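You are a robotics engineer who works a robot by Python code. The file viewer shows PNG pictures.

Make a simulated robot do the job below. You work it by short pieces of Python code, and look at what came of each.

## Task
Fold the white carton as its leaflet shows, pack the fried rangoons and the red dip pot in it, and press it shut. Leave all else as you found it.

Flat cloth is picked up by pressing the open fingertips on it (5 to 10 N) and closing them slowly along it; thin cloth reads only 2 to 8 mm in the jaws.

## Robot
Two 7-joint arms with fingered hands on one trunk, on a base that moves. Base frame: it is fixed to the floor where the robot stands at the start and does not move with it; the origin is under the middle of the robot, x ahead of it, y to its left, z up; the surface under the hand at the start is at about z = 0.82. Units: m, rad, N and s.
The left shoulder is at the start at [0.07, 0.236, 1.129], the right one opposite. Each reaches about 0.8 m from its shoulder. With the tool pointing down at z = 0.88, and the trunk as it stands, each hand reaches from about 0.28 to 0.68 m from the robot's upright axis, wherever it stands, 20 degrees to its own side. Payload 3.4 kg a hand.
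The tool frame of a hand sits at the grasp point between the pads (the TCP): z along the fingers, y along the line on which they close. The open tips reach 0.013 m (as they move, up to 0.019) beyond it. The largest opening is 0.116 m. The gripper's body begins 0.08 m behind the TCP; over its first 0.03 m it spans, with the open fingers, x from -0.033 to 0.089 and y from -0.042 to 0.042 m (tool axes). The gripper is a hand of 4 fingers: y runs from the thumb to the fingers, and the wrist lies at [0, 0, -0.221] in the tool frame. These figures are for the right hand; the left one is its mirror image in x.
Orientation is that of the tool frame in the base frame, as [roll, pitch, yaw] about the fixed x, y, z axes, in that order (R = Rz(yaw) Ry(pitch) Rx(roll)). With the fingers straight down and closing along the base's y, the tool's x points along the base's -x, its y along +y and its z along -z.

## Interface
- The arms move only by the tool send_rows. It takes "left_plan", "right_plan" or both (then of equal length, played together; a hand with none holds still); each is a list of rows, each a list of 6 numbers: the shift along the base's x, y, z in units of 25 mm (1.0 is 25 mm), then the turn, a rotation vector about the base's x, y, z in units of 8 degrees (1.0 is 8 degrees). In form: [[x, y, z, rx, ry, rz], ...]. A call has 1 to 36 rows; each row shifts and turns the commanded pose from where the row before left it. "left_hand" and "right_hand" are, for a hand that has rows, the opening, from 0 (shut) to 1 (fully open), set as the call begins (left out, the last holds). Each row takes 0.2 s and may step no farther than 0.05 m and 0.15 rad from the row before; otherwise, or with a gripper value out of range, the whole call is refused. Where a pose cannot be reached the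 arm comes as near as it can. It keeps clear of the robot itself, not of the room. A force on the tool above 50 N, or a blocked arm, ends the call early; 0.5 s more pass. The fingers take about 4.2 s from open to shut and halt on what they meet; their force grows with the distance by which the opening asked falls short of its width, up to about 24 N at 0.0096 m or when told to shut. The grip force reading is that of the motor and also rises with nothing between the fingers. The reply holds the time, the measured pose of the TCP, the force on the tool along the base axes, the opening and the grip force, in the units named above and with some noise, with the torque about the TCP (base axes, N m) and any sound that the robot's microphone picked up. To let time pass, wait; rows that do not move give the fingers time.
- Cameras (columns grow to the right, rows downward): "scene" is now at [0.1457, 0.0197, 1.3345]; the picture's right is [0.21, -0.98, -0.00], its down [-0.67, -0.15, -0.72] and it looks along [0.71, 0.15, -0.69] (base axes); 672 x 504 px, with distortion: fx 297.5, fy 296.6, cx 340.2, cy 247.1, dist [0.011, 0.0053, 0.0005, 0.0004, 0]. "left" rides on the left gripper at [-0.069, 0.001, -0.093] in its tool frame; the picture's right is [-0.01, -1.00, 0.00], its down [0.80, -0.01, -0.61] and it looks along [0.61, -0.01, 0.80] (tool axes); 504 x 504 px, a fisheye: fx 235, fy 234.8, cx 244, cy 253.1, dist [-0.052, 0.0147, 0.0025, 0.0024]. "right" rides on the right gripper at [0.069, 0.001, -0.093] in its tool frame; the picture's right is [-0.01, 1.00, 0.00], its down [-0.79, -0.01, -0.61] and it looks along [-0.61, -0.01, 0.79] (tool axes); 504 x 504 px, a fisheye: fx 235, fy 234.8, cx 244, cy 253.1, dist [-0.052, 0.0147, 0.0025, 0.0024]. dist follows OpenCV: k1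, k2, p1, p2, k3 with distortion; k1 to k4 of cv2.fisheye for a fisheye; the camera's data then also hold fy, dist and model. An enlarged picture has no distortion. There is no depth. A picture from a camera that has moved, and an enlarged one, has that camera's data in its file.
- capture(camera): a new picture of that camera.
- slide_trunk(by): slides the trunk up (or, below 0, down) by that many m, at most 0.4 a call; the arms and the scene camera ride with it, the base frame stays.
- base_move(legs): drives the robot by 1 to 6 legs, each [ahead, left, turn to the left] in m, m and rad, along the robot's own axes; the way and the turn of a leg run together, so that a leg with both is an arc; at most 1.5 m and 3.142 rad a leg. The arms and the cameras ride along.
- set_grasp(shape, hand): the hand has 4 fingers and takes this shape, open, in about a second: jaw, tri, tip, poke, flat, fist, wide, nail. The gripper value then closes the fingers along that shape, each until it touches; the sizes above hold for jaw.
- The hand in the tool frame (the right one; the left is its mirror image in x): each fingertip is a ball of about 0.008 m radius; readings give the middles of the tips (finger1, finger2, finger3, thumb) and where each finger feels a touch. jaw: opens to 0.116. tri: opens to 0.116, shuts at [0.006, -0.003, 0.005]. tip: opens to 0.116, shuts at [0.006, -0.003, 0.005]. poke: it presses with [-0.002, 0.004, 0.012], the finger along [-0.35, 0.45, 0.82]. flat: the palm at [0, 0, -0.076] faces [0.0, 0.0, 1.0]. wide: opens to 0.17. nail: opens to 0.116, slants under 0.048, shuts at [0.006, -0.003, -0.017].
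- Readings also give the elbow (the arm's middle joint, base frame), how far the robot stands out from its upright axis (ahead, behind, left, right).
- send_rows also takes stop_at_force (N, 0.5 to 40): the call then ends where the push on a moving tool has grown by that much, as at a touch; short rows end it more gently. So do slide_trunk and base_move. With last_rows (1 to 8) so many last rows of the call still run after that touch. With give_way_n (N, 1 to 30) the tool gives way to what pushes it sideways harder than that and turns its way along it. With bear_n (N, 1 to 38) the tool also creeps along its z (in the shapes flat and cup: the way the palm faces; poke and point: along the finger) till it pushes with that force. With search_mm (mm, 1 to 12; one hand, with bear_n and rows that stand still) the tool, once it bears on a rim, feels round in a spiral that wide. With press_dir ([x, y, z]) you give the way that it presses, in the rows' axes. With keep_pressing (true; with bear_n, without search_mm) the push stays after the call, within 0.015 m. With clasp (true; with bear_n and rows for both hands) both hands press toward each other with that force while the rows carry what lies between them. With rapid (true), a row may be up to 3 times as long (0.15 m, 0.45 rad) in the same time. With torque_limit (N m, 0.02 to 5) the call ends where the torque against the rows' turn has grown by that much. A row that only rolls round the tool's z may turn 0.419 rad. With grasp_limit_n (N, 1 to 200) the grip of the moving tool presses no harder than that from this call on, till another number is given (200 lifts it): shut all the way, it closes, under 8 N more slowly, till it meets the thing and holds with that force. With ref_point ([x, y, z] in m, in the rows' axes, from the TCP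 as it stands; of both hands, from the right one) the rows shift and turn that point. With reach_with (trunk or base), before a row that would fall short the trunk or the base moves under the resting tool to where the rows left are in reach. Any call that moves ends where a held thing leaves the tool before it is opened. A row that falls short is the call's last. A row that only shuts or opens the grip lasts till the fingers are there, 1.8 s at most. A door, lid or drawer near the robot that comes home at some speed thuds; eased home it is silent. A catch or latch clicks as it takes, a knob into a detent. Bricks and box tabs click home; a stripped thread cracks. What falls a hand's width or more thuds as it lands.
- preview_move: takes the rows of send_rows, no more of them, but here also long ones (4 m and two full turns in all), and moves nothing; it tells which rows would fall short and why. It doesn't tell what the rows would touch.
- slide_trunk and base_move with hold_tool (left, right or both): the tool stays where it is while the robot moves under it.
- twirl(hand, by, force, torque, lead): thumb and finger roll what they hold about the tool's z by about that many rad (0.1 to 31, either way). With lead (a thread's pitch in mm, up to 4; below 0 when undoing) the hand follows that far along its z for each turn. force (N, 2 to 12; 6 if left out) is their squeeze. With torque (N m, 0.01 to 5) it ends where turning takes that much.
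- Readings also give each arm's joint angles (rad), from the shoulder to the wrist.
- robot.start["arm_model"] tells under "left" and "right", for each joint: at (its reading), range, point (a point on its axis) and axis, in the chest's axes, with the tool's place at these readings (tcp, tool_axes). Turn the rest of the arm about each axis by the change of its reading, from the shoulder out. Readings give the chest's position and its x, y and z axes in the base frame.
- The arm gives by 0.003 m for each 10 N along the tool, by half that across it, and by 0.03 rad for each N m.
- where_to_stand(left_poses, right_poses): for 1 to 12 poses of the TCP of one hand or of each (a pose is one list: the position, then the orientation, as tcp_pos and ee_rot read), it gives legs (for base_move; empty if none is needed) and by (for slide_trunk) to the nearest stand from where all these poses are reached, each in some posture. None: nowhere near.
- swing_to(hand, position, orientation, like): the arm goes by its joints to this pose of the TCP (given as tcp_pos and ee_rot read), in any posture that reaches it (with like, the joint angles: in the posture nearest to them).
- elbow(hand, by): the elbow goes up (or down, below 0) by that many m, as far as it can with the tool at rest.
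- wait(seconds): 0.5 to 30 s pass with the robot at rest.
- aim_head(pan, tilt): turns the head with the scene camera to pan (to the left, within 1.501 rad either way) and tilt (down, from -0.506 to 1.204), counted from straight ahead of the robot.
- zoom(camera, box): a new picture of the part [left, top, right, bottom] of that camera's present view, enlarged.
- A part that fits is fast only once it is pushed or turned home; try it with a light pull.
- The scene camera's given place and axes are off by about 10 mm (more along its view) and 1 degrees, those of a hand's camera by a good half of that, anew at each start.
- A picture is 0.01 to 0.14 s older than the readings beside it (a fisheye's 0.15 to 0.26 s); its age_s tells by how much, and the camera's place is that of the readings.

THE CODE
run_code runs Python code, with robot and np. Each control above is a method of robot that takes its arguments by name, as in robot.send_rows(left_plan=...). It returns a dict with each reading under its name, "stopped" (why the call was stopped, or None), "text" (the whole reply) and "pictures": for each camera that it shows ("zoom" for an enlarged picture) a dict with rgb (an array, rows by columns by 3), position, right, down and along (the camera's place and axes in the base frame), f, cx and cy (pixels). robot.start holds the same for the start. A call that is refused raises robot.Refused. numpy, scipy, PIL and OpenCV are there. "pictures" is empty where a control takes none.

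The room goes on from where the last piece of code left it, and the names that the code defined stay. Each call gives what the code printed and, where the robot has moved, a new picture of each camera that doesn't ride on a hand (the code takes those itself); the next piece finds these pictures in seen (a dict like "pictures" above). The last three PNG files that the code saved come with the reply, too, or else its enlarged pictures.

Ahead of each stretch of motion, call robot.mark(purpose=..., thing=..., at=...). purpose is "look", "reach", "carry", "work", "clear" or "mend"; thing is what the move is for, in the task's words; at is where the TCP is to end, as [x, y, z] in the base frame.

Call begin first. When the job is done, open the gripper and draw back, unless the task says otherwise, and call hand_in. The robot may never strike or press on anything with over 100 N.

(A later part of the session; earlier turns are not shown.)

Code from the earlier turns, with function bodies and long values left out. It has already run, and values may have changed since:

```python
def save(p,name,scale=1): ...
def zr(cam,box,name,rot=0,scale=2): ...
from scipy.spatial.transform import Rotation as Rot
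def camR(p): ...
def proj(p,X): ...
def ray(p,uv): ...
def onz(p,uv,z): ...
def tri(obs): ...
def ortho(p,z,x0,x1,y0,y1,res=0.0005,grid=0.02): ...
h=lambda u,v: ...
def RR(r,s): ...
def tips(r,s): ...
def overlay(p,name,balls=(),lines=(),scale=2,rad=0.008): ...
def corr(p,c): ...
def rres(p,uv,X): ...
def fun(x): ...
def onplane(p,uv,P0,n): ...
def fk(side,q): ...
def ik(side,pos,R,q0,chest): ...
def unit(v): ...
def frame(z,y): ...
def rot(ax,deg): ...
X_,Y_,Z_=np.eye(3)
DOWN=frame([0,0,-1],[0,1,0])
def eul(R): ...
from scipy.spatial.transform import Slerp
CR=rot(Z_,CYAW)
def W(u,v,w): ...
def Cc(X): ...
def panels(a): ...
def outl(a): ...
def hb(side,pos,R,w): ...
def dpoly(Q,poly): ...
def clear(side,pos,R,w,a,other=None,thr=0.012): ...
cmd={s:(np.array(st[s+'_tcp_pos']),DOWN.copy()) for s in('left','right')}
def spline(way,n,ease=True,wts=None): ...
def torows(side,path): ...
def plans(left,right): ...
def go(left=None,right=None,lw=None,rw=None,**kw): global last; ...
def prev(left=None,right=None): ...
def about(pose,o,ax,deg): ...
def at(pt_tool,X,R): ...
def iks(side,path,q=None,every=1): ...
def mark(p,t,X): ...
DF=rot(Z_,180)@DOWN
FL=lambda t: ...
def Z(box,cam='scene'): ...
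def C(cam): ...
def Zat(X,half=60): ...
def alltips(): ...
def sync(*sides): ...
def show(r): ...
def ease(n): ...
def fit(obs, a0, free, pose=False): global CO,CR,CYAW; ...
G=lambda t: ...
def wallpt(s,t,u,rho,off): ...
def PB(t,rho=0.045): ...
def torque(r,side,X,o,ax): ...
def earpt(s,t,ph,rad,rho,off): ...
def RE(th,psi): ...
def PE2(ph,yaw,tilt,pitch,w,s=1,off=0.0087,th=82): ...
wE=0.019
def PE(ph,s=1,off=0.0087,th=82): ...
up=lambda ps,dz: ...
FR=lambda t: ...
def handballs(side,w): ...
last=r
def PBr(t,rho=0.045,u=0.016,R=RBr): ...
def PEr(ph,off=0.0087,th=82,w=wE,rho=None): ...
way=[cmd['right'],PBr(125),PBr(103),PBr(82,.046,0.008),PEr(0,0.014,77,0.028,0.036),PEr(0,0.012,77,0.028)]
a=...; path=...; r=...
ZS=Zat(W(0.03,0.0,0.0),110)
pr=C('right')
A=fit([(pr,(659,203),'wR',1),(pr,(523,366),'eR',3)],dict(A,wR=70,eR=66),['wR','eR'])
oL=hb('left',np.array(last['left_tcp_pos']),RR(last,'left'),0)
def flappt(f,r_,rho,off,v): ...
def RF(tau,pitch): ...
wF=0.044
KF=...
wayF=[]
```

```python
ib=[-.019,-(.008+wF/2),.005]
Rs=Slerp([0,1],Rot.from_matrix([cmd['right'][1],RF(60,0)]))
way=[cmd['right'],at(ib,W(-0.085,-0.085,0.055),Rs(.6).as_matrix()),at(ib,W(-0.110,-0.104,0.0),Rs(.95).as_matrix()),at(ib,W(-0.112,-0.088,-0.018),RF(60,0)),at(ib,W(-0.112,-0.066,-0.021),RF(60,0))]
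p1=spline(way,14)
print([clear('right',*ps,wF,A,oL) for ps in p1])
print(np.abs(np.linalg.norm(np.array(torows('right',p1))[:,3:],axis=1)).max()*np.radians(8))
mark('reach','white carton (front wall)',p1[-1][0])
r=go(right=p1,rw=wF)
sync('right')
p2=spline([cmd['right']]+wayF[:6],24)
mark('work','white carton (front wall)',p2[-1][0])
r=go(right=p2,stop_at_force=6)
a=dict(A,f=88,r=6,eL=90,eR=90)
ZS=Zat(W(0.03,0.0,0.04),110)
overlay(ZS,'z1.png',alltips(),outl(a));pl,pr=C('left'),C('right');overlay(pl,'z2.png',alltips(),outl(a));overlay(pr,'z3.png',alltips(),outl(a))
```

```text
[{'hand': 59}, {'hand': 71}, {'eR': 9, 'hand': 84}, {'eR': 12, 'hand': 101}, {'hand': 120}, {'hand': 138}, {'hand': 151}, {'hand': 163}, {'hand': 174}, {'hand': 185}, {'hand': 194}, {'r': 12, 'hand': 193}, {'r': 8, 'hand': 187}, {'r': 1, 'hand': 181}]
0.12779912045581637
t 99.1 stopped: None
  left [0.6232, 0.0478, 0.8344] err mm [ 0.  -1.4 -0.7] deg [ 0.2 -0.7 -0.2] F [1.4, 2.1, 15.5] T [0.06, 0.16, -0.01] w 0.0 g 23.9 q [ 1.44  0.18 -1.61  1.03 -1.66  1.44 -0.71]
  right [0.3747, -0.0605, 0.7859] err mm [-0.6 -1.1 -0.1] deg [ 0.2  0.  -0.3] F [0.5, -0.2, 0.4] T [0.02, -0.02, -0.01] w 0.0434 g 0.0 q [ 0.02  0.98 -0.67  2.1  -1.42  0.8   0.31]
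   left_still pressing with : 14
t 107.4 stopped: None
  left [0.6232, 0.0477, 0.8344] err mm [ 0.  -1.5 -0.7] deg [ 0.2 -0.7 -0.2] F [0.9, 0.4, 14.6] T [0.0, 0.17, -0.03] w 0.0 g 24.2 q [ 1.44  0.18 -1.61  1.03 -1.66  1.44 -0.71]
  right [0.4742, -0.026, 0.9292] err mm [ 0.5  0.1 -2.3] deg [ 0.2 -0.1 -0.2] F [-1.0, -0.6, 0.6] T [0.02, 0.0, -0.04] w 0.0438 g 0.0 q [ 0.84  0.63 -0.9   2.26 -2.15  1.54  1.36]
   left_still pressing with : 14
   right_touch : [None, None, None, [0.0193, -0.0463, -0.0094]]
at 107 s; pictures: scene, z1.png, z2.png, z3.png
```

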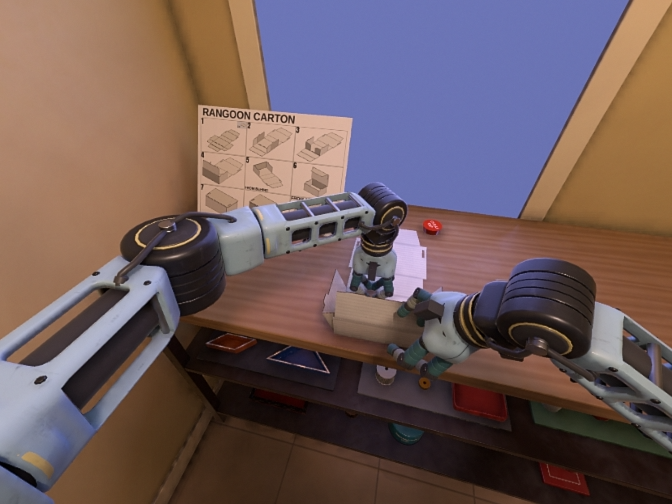

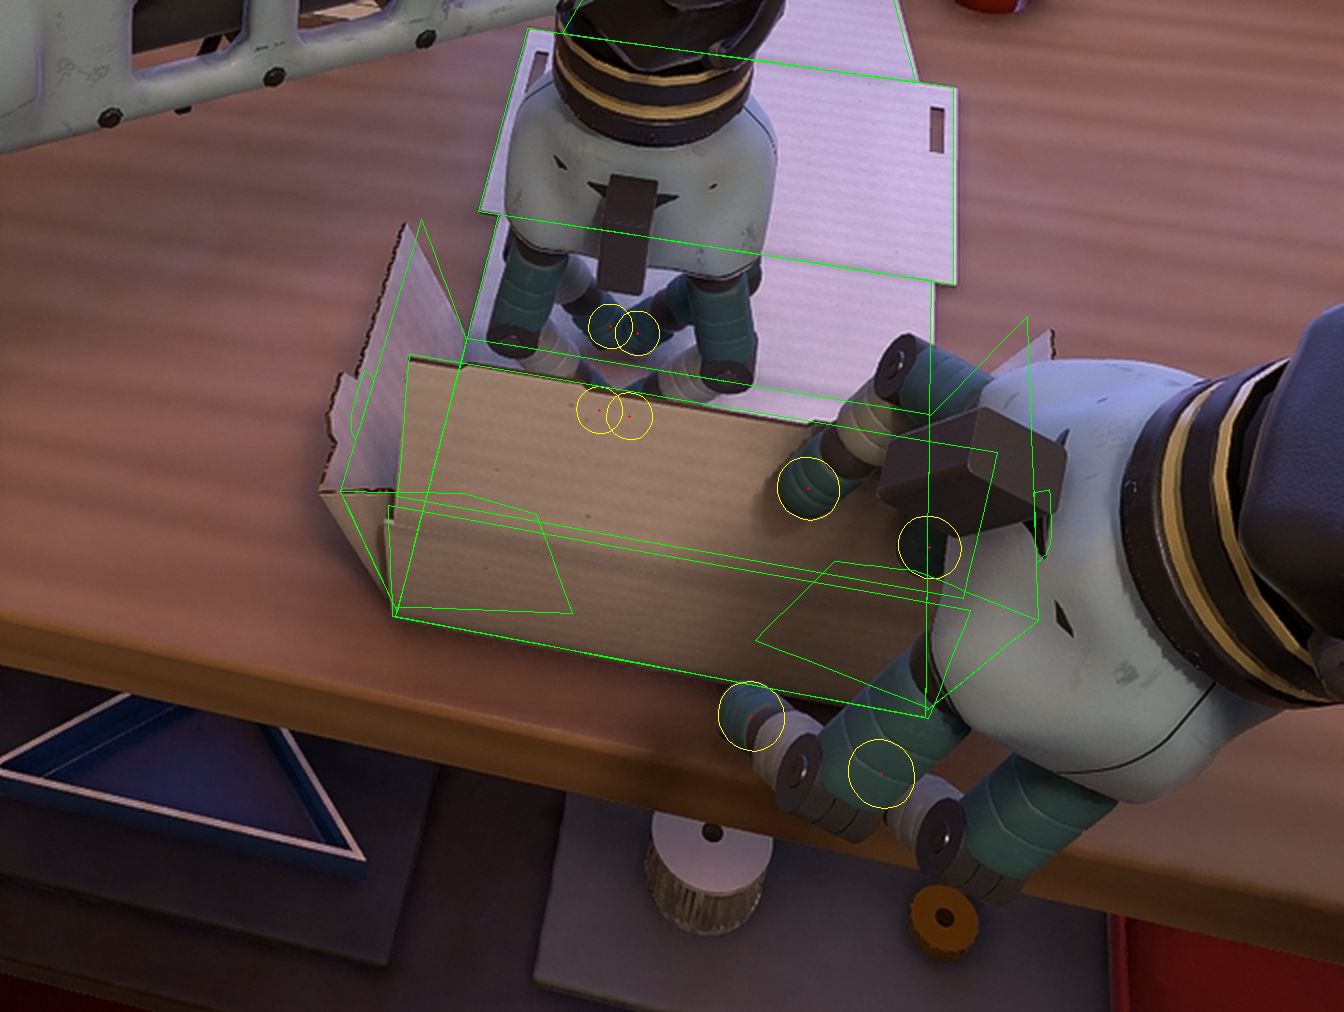

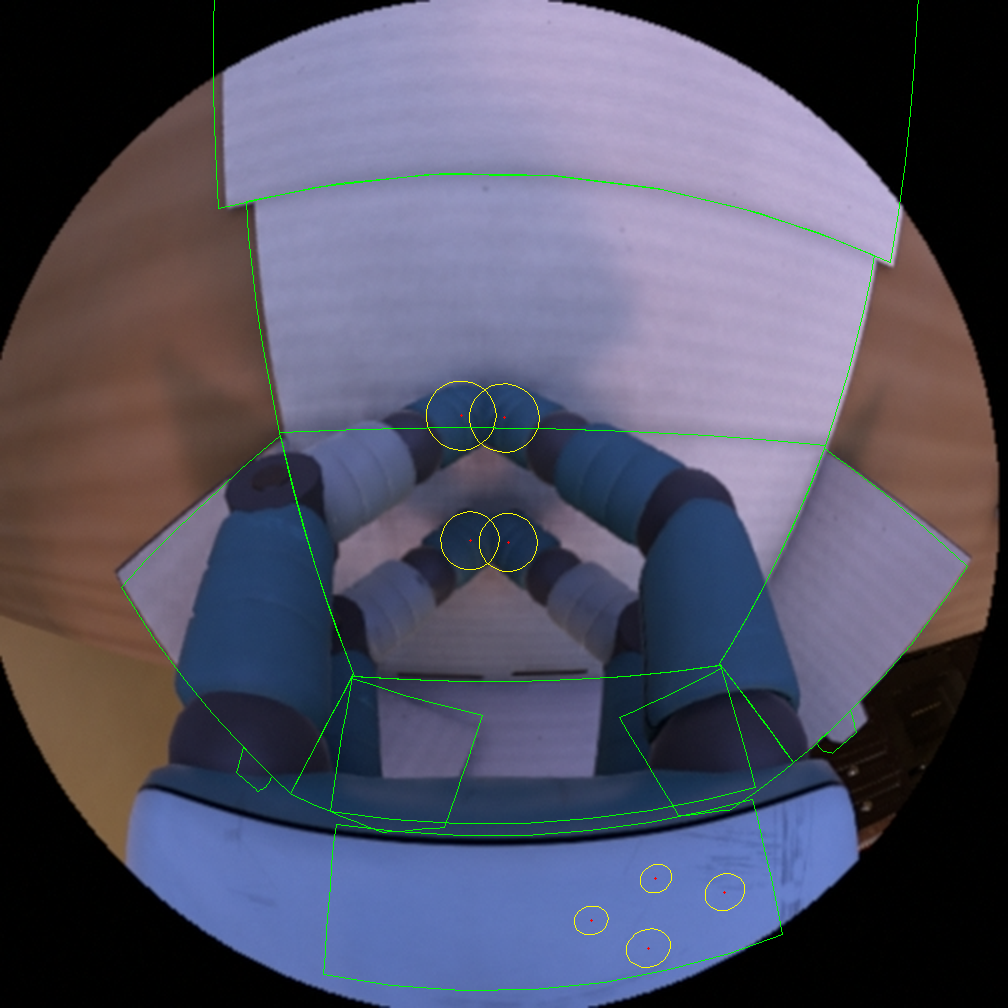

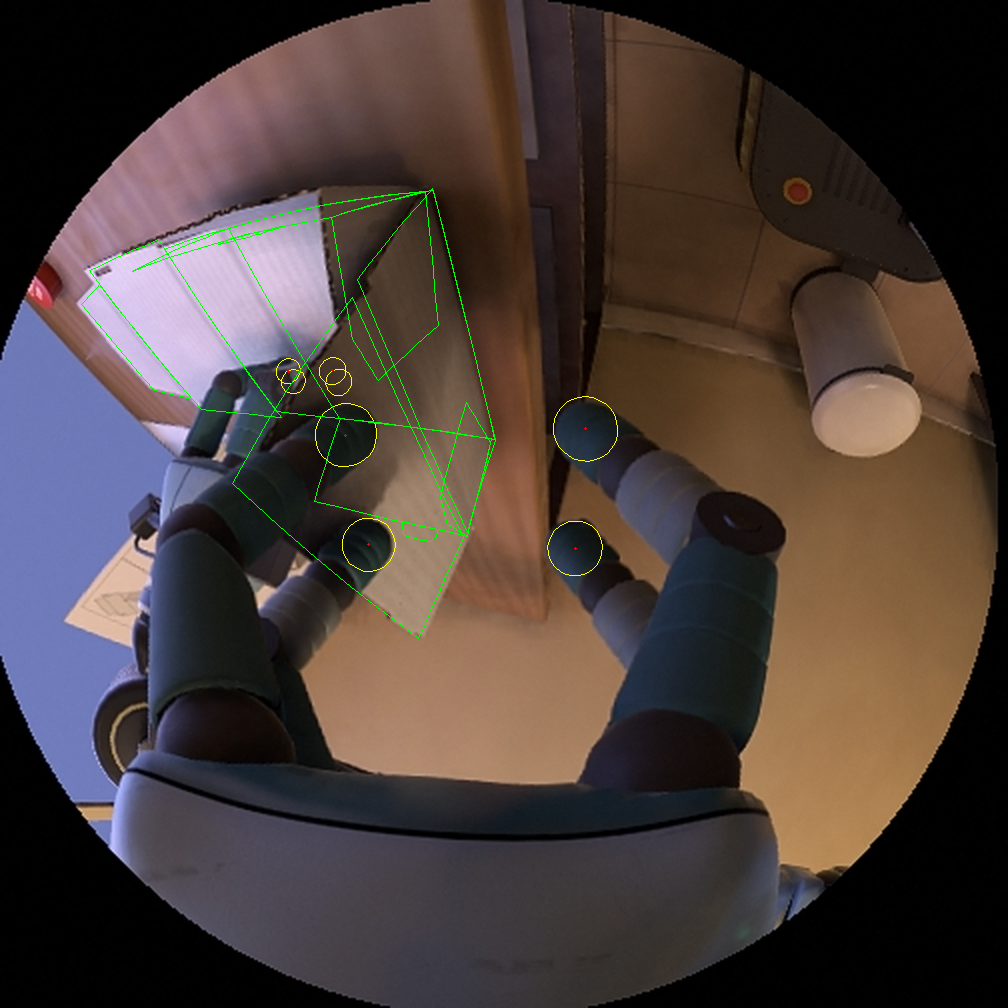

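```python
a=fit([(ZS,(406,223),'wL',2),(ZS,(319,493),'wL',1),(ZS,(1053,329),'wR',2),(ZS,(409,355),'r',2),(ZS,(384,520),'f',2)],dict(a,wL=68,wR=62,f=85,r=12),['wL','wR','f','r'])
wG=0.070;pb=lambda w:[.019,-(.008+w/2),.005];wb=lambda w:[.019,(.008+w/2),.005]
def RG(tau,pitch,yaw): return CR@rot(Z_,yaw)@rot(X_,tau)@rot(Y_,-pitch)@DF
holdL2=(W(0.094,0.083,0.047),CR@DOWN);oL2=hb('left',*holdL2,0)
def GG(f,r_,rho,vw,tau,pit,yaw,w=wG):
    R=RG(tau,pit,yaw);dv=(CR.T@R@(np.array(wb(w))-pb(w)))[1]
    return at(pb(w),flappt(f,r_,rho,.0087,vw-dv),R)
KG=[(36,4,.046,-.126,44,0,8),(55,6,.044,-.127,44,6,9),(72,10,.042,-.128,44,12,10),(86,16,.040,-.128,44,16,11),(89,22,.040,-.122,44,16,10),(89,26,.040,-.091,43,16,8),
    (89,45,.040,-.091,40,16,7),(89,65,.039,-.091,36,16,6),(88,85,.038,-.091,31,16,5),(88,102,.037,-.091,26,16,5)]
wayG=[GG(*k) for k in KG]
for k,ps in zip(KG,wayG):
    aa=dict(wL=90,wR=62 if k[3]<-.1 else 90,eL=90 if k[0]>80 else 75,eR=90 if k[0]>80 else 75,f=k[0],r=k[1])
    print(k[:2],clear('right',*ps,wG,aa,oL2,thr=0.015),'pusher',np.round(Cc(ps[0]+ps[1]@pb(wG)),3),'wallf',np.round(Cc(ps[0]+ps[1]@wb(wG)),3),clear('left',*holdL2,0.0014,aa,thr=0.015))
sync('right')
Rs=Slerp([0,1],Rot.from_matrix([cmd['right'][1],wayG[0][1]]))
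back=spline([cmd['right'],at(pb(0.06),flappt(68,6,.042,.0087,-.063),Rs(.35).as_matrix()),at(pb(wG),flappt(50,4,.044,.0087,-.064),Rs(.72).as_matrix()),wayG[0]],17)
print(np.abs(np.linalg.norm(np.array(torows('right',back))[:,3:],axis=1)).max()*np.radians(8))
def frest(ps,w,r_=8):
    for f in range(95,20,-1):
        if clear('right',*ps,w,dict(f=f,r=r_)).get('r',9)<=0: return f
print([frest(ps,min(wG,wF+.0055*i)) for i,ps in enumerate(back)],[frest(ps,wG) for ps in wayG[:4]])
iks('right',back[3::4]+wayG);
```

```text
{'wL': 68.7, 'eL': 90.0, 'wR': 61.3, 'eR': 90.0, 'f': 83.4, 'r': 15.8} [0.5169 0.0213 0.821 ] 0.32 res [1.  0.7 0.  0.1 0.1]
(36, 4) {'r': -8, 'hand': 183} pusher [-0.097 -0.065  0.064] wallf [-0.088 -0.126  0.004] {'wL': 0}
(55, 6) {'r': -10, 'hand': 159} pusher [-0.068 -0.066  0.091] wallf [-0.059 -0.127  0.031] {'wL': 0}
(72, 10) {'r': -2, 'hand': 137} pusher [-0.035 -0.067  0.106] wallf [-0.025 -0.128  0.046] {'wL': 0}
(86, 16) {'wR': 7, 'tR': 12, 'eR': 8, 'r': 0, 'hand': 118} pusher [-0.004 -0.067  0.11 ] wallf [ 0.007 -0.128  0.05 ] {'wL': 0}
(89, 22) {'wR': 2, 'tR': 3, 'eR': 9, 'r': 0, 'hand': 107} pusher [ 0.006 -0.061  0.109] wallf [ 0.017 -0.122  0.05 ] {'wL': 0}
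(89, 26) {'wR': -1, 'tR': 6, 'eR': 9, 'f': 10, 'r': 0, 'hand': 80} pusher [ 0.009 -0.029  0.109] wallf [ 0.018 -0.091  0.05 ] {'wL': 0}
(89, 45) {'wR': -1, 'tR': 7, 'eR': 2, 'f': -1, 'r': 0, 'hand': 68} pusher [ 0.022 -0.026  0.103] wallf [ 0.03  -0.091  0.048] {'wL': 0}
(89, 65) {'wR': -3, 'tR': 11, 'eR': -3, 'f': -3, 'r': 0, 'hand': 58} pusher [ 0.033 -0.022  0.093] wallf [ 0.04  -0.091  0.043] {'wL': 0, 'r': 5}
(88, 85) {'wR': -3, 'tR': 14, 'eR': -1, 'f': 0, 'r': -5, 'hand': 51} pusher [ 0.038 -0.018  0.081] wallf [ 0.044 -0.091  0.037] {'wL': 0, 'r': 1}
(88, 102) {'base': 14, 'wR': -2, 'eR': 1, 'f': -5, 'r': -9, 'hand': 49} pusher [ 0.039 -0.014  0.069] wallf [ 0.046 -0.091  0.032] {'wL': 0, 'r': 3}
0.12470447457024973
[84, 82, 80, 78, 75, 72, 69, 66, 63, 59, 56, 54, 52, 50, 48, 46, 45] [45, 59, 74, 89]
0 0.0 [ 0.75  0.78 -0.87  2.36 -2.07  1.37  1.03] elbow [ 0.28 -0.41  0.99]
1 0.0001 [ 0.64  1.   -0.84  2.41 -1.89  1.12  0.43] elbow [ 0.24 -0.45  1.01]
2 0.0 [ 0.57  1.1  -0.85  2.32 -1.62  1.01 -0.32] elbow [ 0.22 -0.47  1.02]
3 0.0 [ 0.57  1.06 -0.87  2.19 -1.48  1.09 -0.83] elbow [ 0.23 -0.46  1.01]
4 0.0 [ 0.58  1.05 -0.87  2.17 -1.47  1.11 -0.9 ] elbow [ 0.23 -0.46  1.01]
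5 0.0 [ 0.62  1.04 -0.83  2.17 -1.49  1.1  -0.85] elbow [ 0.23 -0.46  1.02]
6 0.0 [ 0.66  1.01 -0.81  2.13 -1.54  1.07 -0.84] elbow [ 0.24 -0.46  1.01]
7 0.0 [ 0.69  0.96 -0.82  2.05 -1.57  1.06 -0.86] elbow [ 0.25 -0.45  1.01]
8 0.0 [ 0.71  0.92 -0.83  2.02 -1.6   1.06 -0.84] elbow [ 0.26 -0.44  1.01]
9 0.0 [ 0.76  0.83 -0.89  2.03 -1.74  1.07 -0.69] elbow [ 0.28 -0.42  1.  ]
10 0.0 [ 0.81  0.78 -0.92  1.98 -1.79  1.11 -0.65] elbow [ 0.29 -0.41  1.  ]
11 0.0 [ 0.85  0.74 -0.96  1.95 -1.87  1.16 -0.61] elbow [ 0.3 -0.4  1. ]
12 0.0 [ 0.89  0.69 -1.01  1.93 -1.95  1.22 -0.56] elbow [ 0.31 -0.39  1.  ]
13 0.0 [ 0.93  0.65 -1.06  1.91 -2.01  1.28 -0.52] elbow [ 0.32 -0.38  1.  ]
at 107 s; pictures: none, as the robot has not moved
```

```python
mark('mend','white carton (front wall)',back[-1][0])
r=go(right=back,rw=wG)
a=dict(A,f=45,r=6)
ZS=Zat(W(0.03,0.0,0.04),110);overlay(ZS,'z1.png',alltips(),outl(a));pr=C('right');overlay(pr,'z3.png',alltips(),outl(a))
RL2=CR@rot(Y_,14)@DOWN
holdL2=at([-.019,0,.005],W(0.1115,0.083,0.032),RL2);oL2=hb('left',*holdL2,0)
KG=[(36,4,.046,-.126,44,0,8),(55,6,.044,-.127,44,6,10),(72,10,.042,-.128,44,10,12),(86,16,.040,-.129,44,12,14),(89,22,.040,-.123,44,11,14),(89,26,.040,-.091,43,9,14),
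    (89,45,.040,-.091,41,4,11),(89,65,.039,-.091,37,-2,8),(88,88,.038,-.091,31,-8,5)]
wayG=[GG(*k) for k in KG]
for k,ps in zip(KG,wayG):
    aa=dict(wL=90,wR=62 if k[3]<-.1 else 90,eL=90 if k[0]>80 else 75,eR=90 if k[0]>80 else 75,f=k[0],r=k[1])
    print(k[:2],clear('right',*ps,wG,aa,oL2,thr=0.015),'pusher',np.round(Cc(ps[0]+ps[1]@pb(wG)),3),'wallf',np.round(Cc(ps[0]+ps[1]@wb(wG)),3),clear('left',*holdL2,0.0014,aa,thr=0.015))
```

```text
t 111.4 stopped: None
  left [0.6232, 0.0476, 0.8344] err mm [ 0.  -1.6 -0.7] deg [ 0.2 -0.7 -0.2] F [0.5, 2.2, 13.8] T [0.04, 0.12, 0.02] w 0.0 g 23.7 q [ 1.44  0.18 -1.61  1.03 -1.66  1.44 -0.71]
  right [0.4063, -0.0809, 0.8593] err mm [-0.6 -0.1  1. ] deg [0.4 0.5 0. ] F [0.3, 0.0, -0.2] T [0.0, 0.0, 0.0] w 0.0693 g 0.0 q [ 0.56  1.05 -0.85  2.18 -1.47  1.12 -0.9 ]
   left_still pressing with : 14
(36, 4) {'r': -8, 'hand': 191} pusher [-0.097 -0.065  0.064] wallf [-0.088 -0.126  0.004] {'wL': 0}
(55, 6) {'r': -10, 'hand': 168} pusher [-0.068 -0.066  0.091] wallf [-0.058 -0.127  0.031] {'wL': 0}
(72, 10) {'r': -3, 'hand': 145} pusher [-0.035 -0.067  0.106] wallf [-0.023 -0.128  0.046] {'wL': 0}
(86, 16) {'wR': 8, 'tR': 11, 'eR': 10, 'r': 0, 'hand': 126} pusher [-0.004 -0.069  0.11 ] wallf [ 0.011 -0.129  0.05 ] {'wL': 0}
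(89, 22) {'wR': 3, 'tR': 3, 'eR': 13, 'r': 0, 'hand': 115} pusher [ 0.006 -0.063  0.109] wallf [ 0.021 -0.123  0.05 ] {'wL': 0}
(89, 26) {'wR': -1, 'tR': 6, 'eR': 11, 'f': 8, 'r': 0, 'hand': 88} pusher [ 0.009 -0.03   0.109] wallf [ 0.024 -0.091  0.05 ] {'wL': 0}
(89, 45) {'wR': -1, 'tR': 8, 'eR': 5, 'f': 4, 'r': 0, 'hand': 76} pusher [ 0.022 -0.027  0.103] wallf [ 0.035 -0.091  0.047] {'wL': 0}
(89, 65) {'wR': -1, 'tR': 12, 'eR': 5, 'f': 5, 'r': 0, 'hand': 65} pusher [ 0.033 -0.023  0.093] wallf [ 0.042 -0.091  0.041] {'wL': 0}
(88, 88) {'wR': -1, 'tR': 15, 'eR': 6, 'f': 7, 'r': 0, 'hand': 56} pusher [ 0.038 -0.018  0.079] wallf [ 0.045 -0.091  0.035] {'wL': 0, 'r': 9}
at 111 s; pictures: scene, z1.png, z3.png
```

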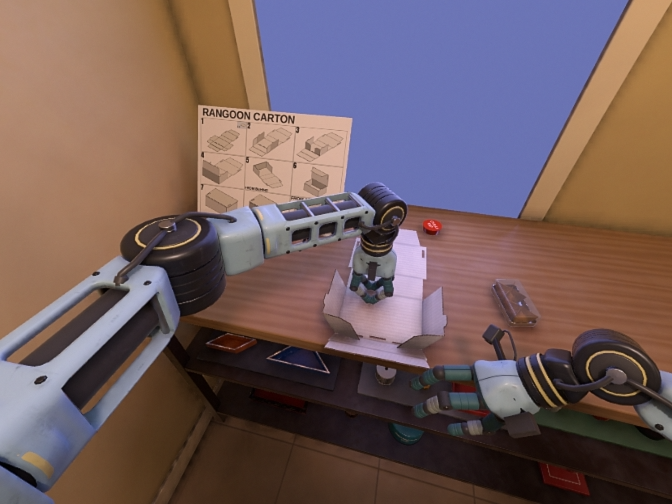

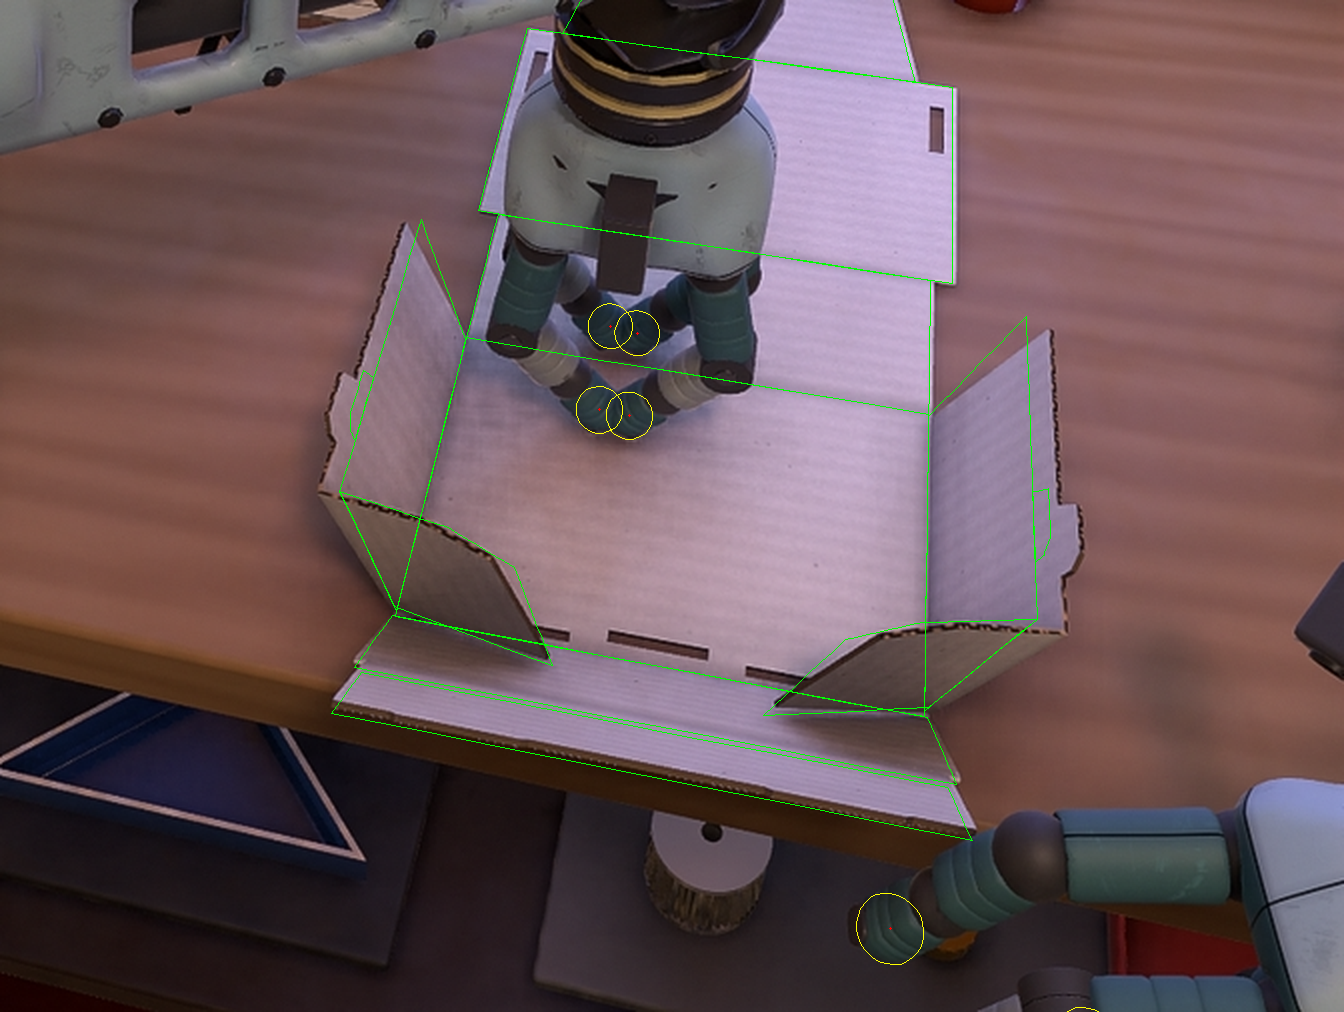

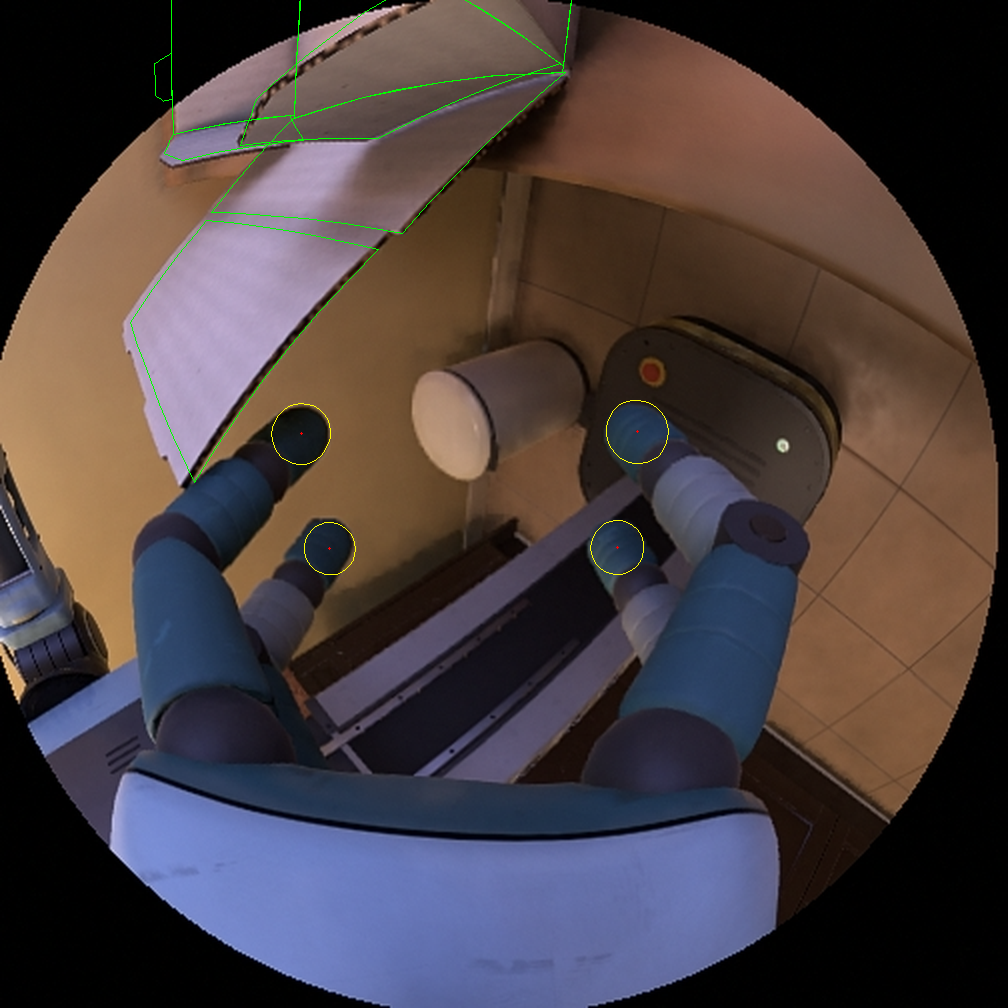

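```python
A=dict(wL=68.5,wR=61.5,eL=73,eR=69,f=46,r=6)
sync('left')
pl2=about(holdL2,W(0,.083,0),CR@X_,-21);updir=CR@np.array([0,np.cos(np.radians(69)),np.sin(np.radians(69))])
Rs=Slerp([0,1],Rot.from_matrix([cmd['left'][1],pl2[1]]))
way=[cmd['left'],(cmd['left'][0]+[0,0.008,0.04],Rs(.2).as_matrix()),(W(0.10,0.075,0.088),Rs(.7).as_matrix()),(pl2[0]+updir*0.043,pl2[1]),pl2]
path=spline(way,15);path[0]=up(path[0],0.002)
cl=[clear('left',*ps,min(.026,.0055*i),A) for i,ps in enumerate(path)];print(cl)
if min(min(list(c.values())+[9]) for c in cl[1:])>=3:
    mark('mend','white carton (left side wall)',pl2[0])
    r=go(path,lw=0.026)
    sync('left')
    r=go([pl2]*2,lw=0.0,grasp_limit_n=200)
    ZS=Zat(W(0.03,0.0,0.04),110);overlay(ZS,'z1.png',alltips(),outl(A));pl=C('left');overlay(pl,'z2.png',alltips(),outl(A))
```

```text
[{'base': 9, 'b': 9, 'table': 11}, {}, {}, {}, {}, {}, {}, {'wL': 11}, {'wL': 5}, {}, {}, {'wL': 10}, {'wL': 9}, {'wL': 10}, {'wL': 12}]
t 114.8 stopped: None
  left [0.6102, 0.1207, 0.8537] err mm [-0.4  1.1 -6. ] deg [-0.1 -0.7  0.3] F [0.4, -1.4, -0.5] T [0.01, 0.01, -0.01] w 0.0269 g 0.0 q [ 1.35  0.45 -1.4   1.   -1.35  1.54 -1.09]
  right [0.4069, -0.0789, 0.8602] err mm [0.  1.9 1.9] deg [ 0.4  0.6 -0.1] F [-0.5, 0.3, 0.7] T [-0.01, 0.03, -0.01] w 0.0693 g 0.2 q [ 0.56  1.05 -0.85  2.18 -1.47  1.11 -0.9 ]
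t 115.8 stopped: None
  left [0.6125, 0.1197, 0.8599] err mm [1.9 0.1 0.2] deg [ 0.1 -0.8  0.3] F [-1.0, 0.2, 0.4] T [-0.01, -0.02, -0.01] w 0.0065 g 0.2 q [ 1.36  0.45 -1.4   1.   -1.35  1.55 -1.08]
  right [0.4069, -0.0789, 0.8601] err mm [0.  1.9 1.8] deg [ 0.4  0.6 -0.1] F [0.5, -0.3, -0.4] T [0.02, 0.0, 0.01] w 0.0693 g 0.1 q [ 0.56  1.05 -0.85  2.18 -1.47  1.11 -0.9 ]
at 116 s; pictures: scene, z1.png, z2.png
```

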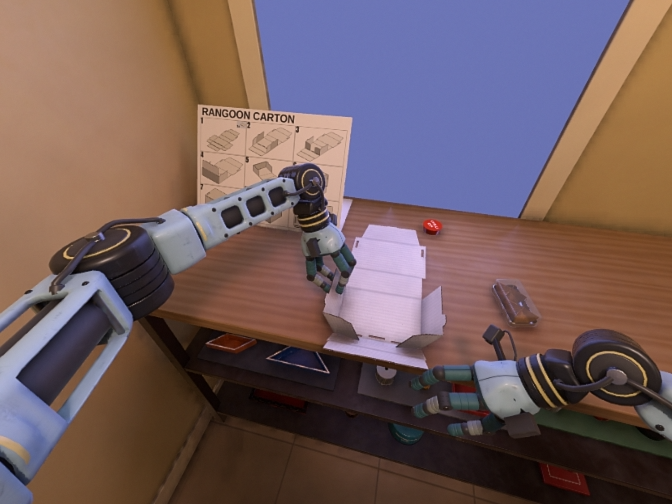

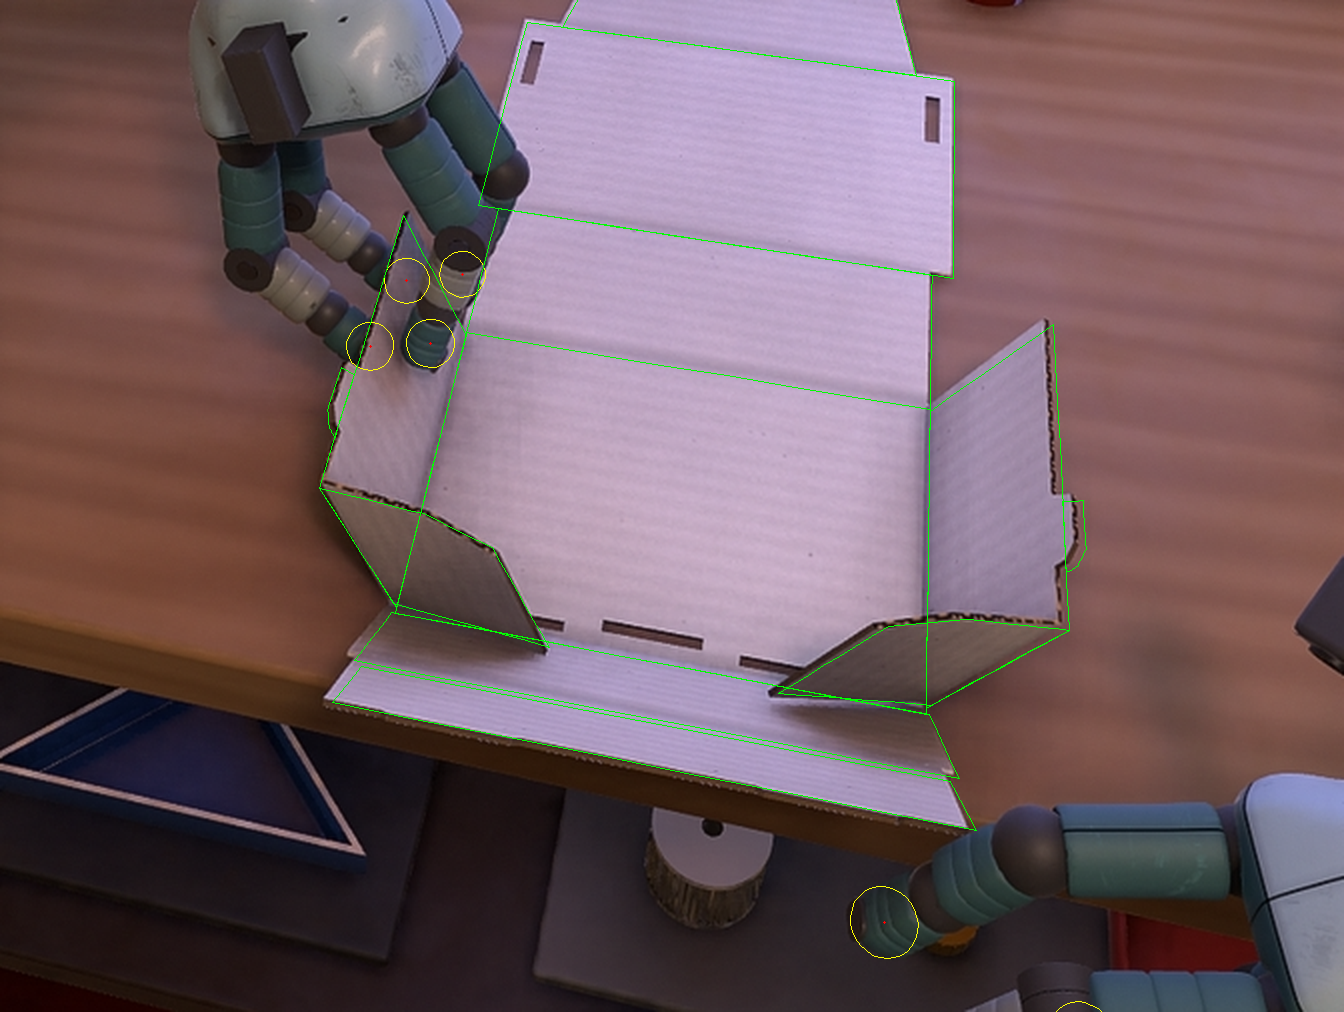

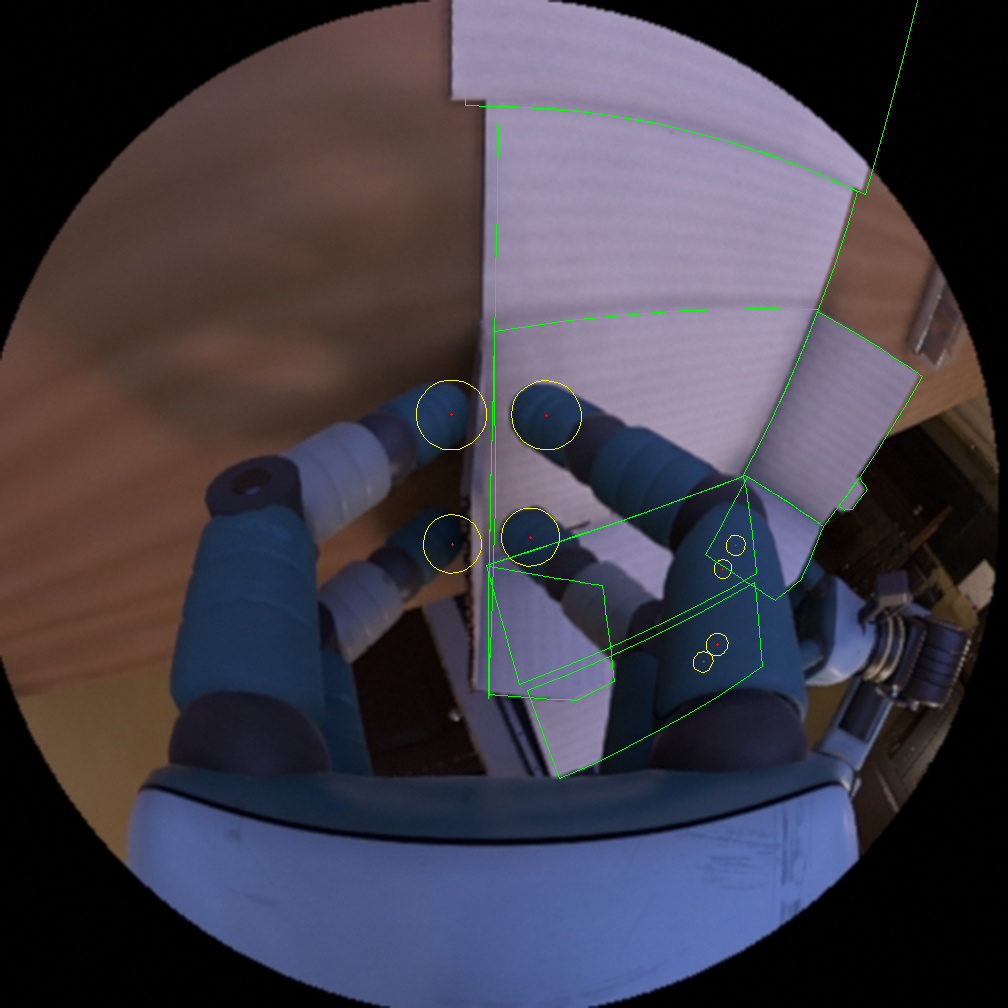

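```python
sync('left');p0=cmd['left']
path=[p0]*3+[about(p0,W(0,.083,0),CR@X_,t) for t in 21*ease(7)]
mark('work','white carton (hold the left wall upright)',path[-1][0])
r=go(path,lw=0.0,bear_n=9,press_dir=[0,0,-1],keep_pressing=True)
a=dict(A,wL=90)
ZS=Zat(W(0.03,0.0,0.04),110);overlay(ZS,'z1.png',alltips(),outl(a));pl=C('left');overlay(pl,'z2.png',alltips(),outl(a))
```

```text
t 118.5 stopped: None
  left [0.612, 0.1044, 0.8605] err mm [0. 0. 0.] deg [-0.1 -0.7  0. ] F [-1.5, 3.0, 8.5] T [0.03, -0.07, 0.03] w 0.0001 g 24.1 q [ 1.46  0.21 -1.55  0.85 -1.51  1.68 -0.92]
  right [0.4079, -0.0796, 0.8589] err mm [1.  1.2 0.6] deg [ 0.4  0.5 -0.1] F [-0.1, -0.7, 0.3] T [0.03, -0.01, -0.01] w 0.0693 g 0.1 q [ 0.56  1.05 -0.85  2.18 -1.47  1.12 -0.9 ]
   left_still pressing with : 9
   left_touch : [[-0.0183, 0.0001, 0.0042], [0.0193, 0.002, 0.0039], [0.018, -0.0001, 0.0042], [-0.018, -0.0002, 0.0032]]
   right_touch : [None, None, None, [0.0242, -0.0573, -0.0256]]
at 119 s; pictures: scene, z1.png, z2.png
```

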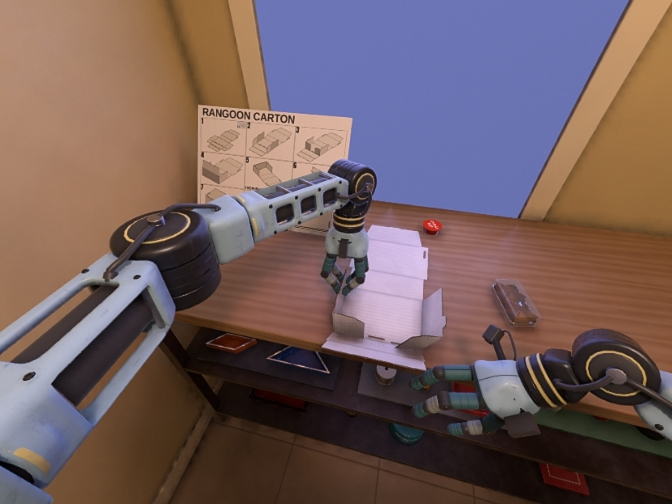

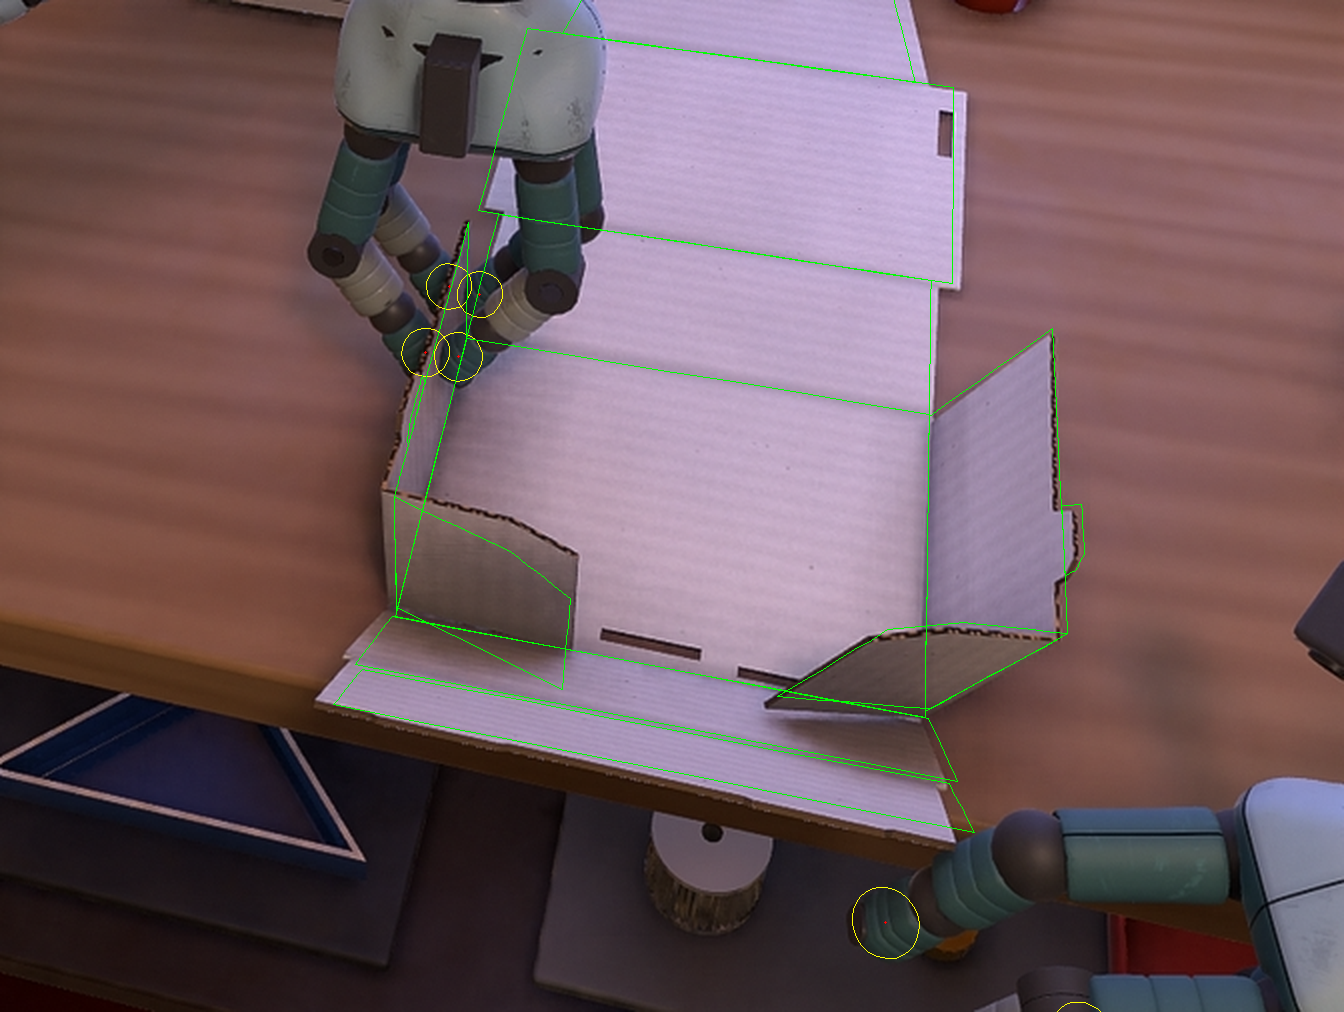

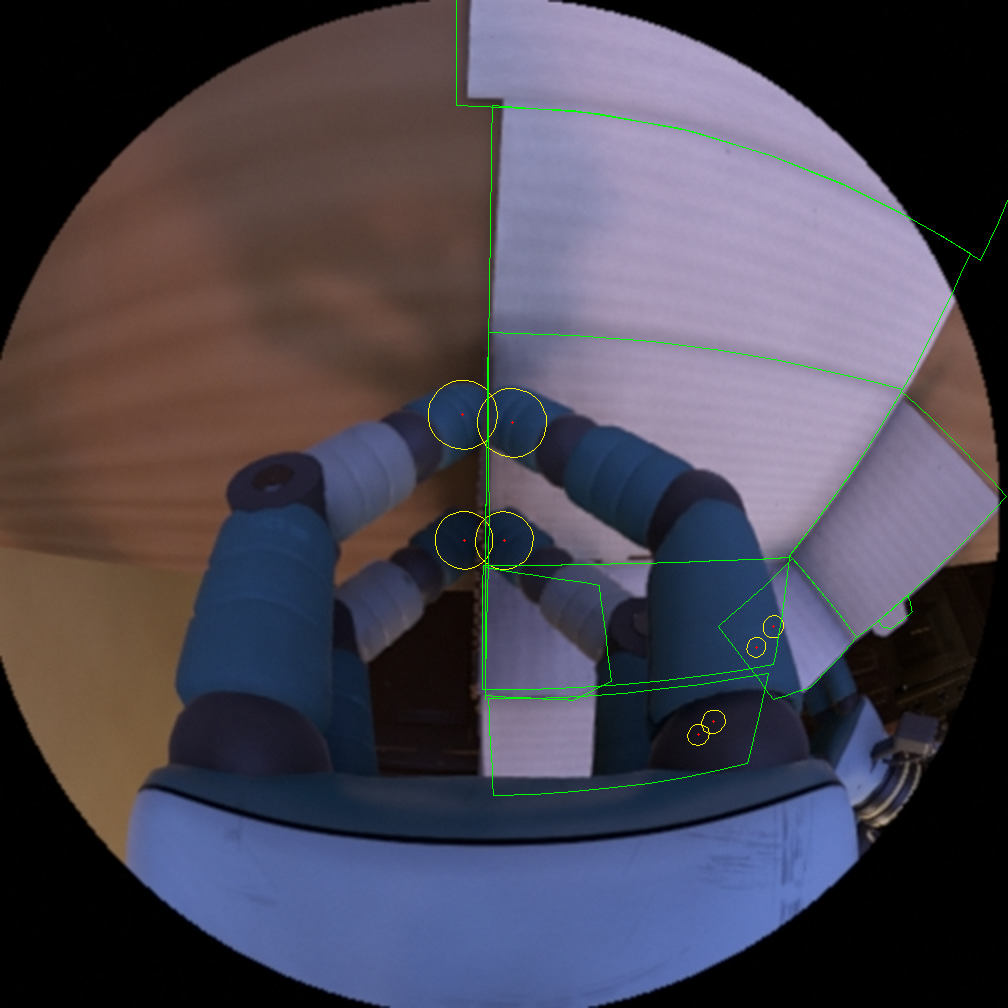

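```python
A=fit([(ZS,(967,93),'l',3),(ZS,(960,290),'l',0),(ZS,(933,417),'base',3),(ZS,(386,612),'base',1),(ZS,(920,719),'base',0),(ZS,(384,489),'wL',1),(ZS,(468,221),'wL',2),(ZS,(1051,331),'wR',2),(ZS,(1059,639),'wR',1),(ZS,(576,555),'eL',3),(ZS,(766,706),'eR',4)],dict(A,wL=90,eL=90),['wL','wR','eL','eR'],pose=True)
wayG=[GG(*k) for k in KG]
sync('right')
path=spline([cmd['right']]+wayG[1:6],24)
mark('work','white carton (front wall and right wall upright)',path[-1][0])
r=go(right=path,stop_at_force=6)
a=dict(A,wR=90,eR=90,f=89,r=26)
ZS=Zat(W(0.03,0.0,0.04),110);overlay(ZS,'z1.png',alltips(),outl(a));pl,pr=C('left'),C('right');overlay(pl,'z2.png',alltips(),outl(a));overlay(pr,'z3.png',alltips(),outl(a))
```

```text
{'wL': 88.6, 'wR': 63.2, 'eL': 86.4, 'eR': 67.3, 'f': 46.0, 'r': 6.0} [0.5167 0.023  0.821 ] -1.05 res [0.6 0.3 0.9 1.7 1.1 0.3 1.  0.7 0.7 0.1 0.4]
t 125.2 stopped: None
  left [0.6124, 0.1041, 0.8605] err mm [ 0.4 -0.3  0. ] deg [ 0.1 -0.9 -0.1] F [-0.7, 1.8, 9.2] T [0.08, -0.06, 0.12] w 0.0001 g 23.9 q [ 1.46  0.21 -1.56  0.85 -1.51  1.68 -0.92]
  right [0.5129, -0.0459, 0.9028] err mm [-0.5 -2.4  0.9] deg [ 0.3  0.2 -0.1] F [-1.6, -1.3, -0.5] T [0.05, -0.03, -0.01] w 0.0697 g 0.1 q [ 0.82  0.76 -0.87  1.87 -1.55  1.24 -0.89]
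   left_still pressing with : 9
   left_touch : [[-0.0175, 0.0012, 0.0048], [0.0194, 0.002, 0.0024], [0.0174, -0.0004, 0.0034], [-0.0186, -0.001, 0.0032]]
   right_touch : [[0.0193, 0.0386, 0.0088], None, None, [0.0247, -0.0419, 0.0062]]
at 125 s; pictures: scene, z1.png, z2.png, z3.png
```

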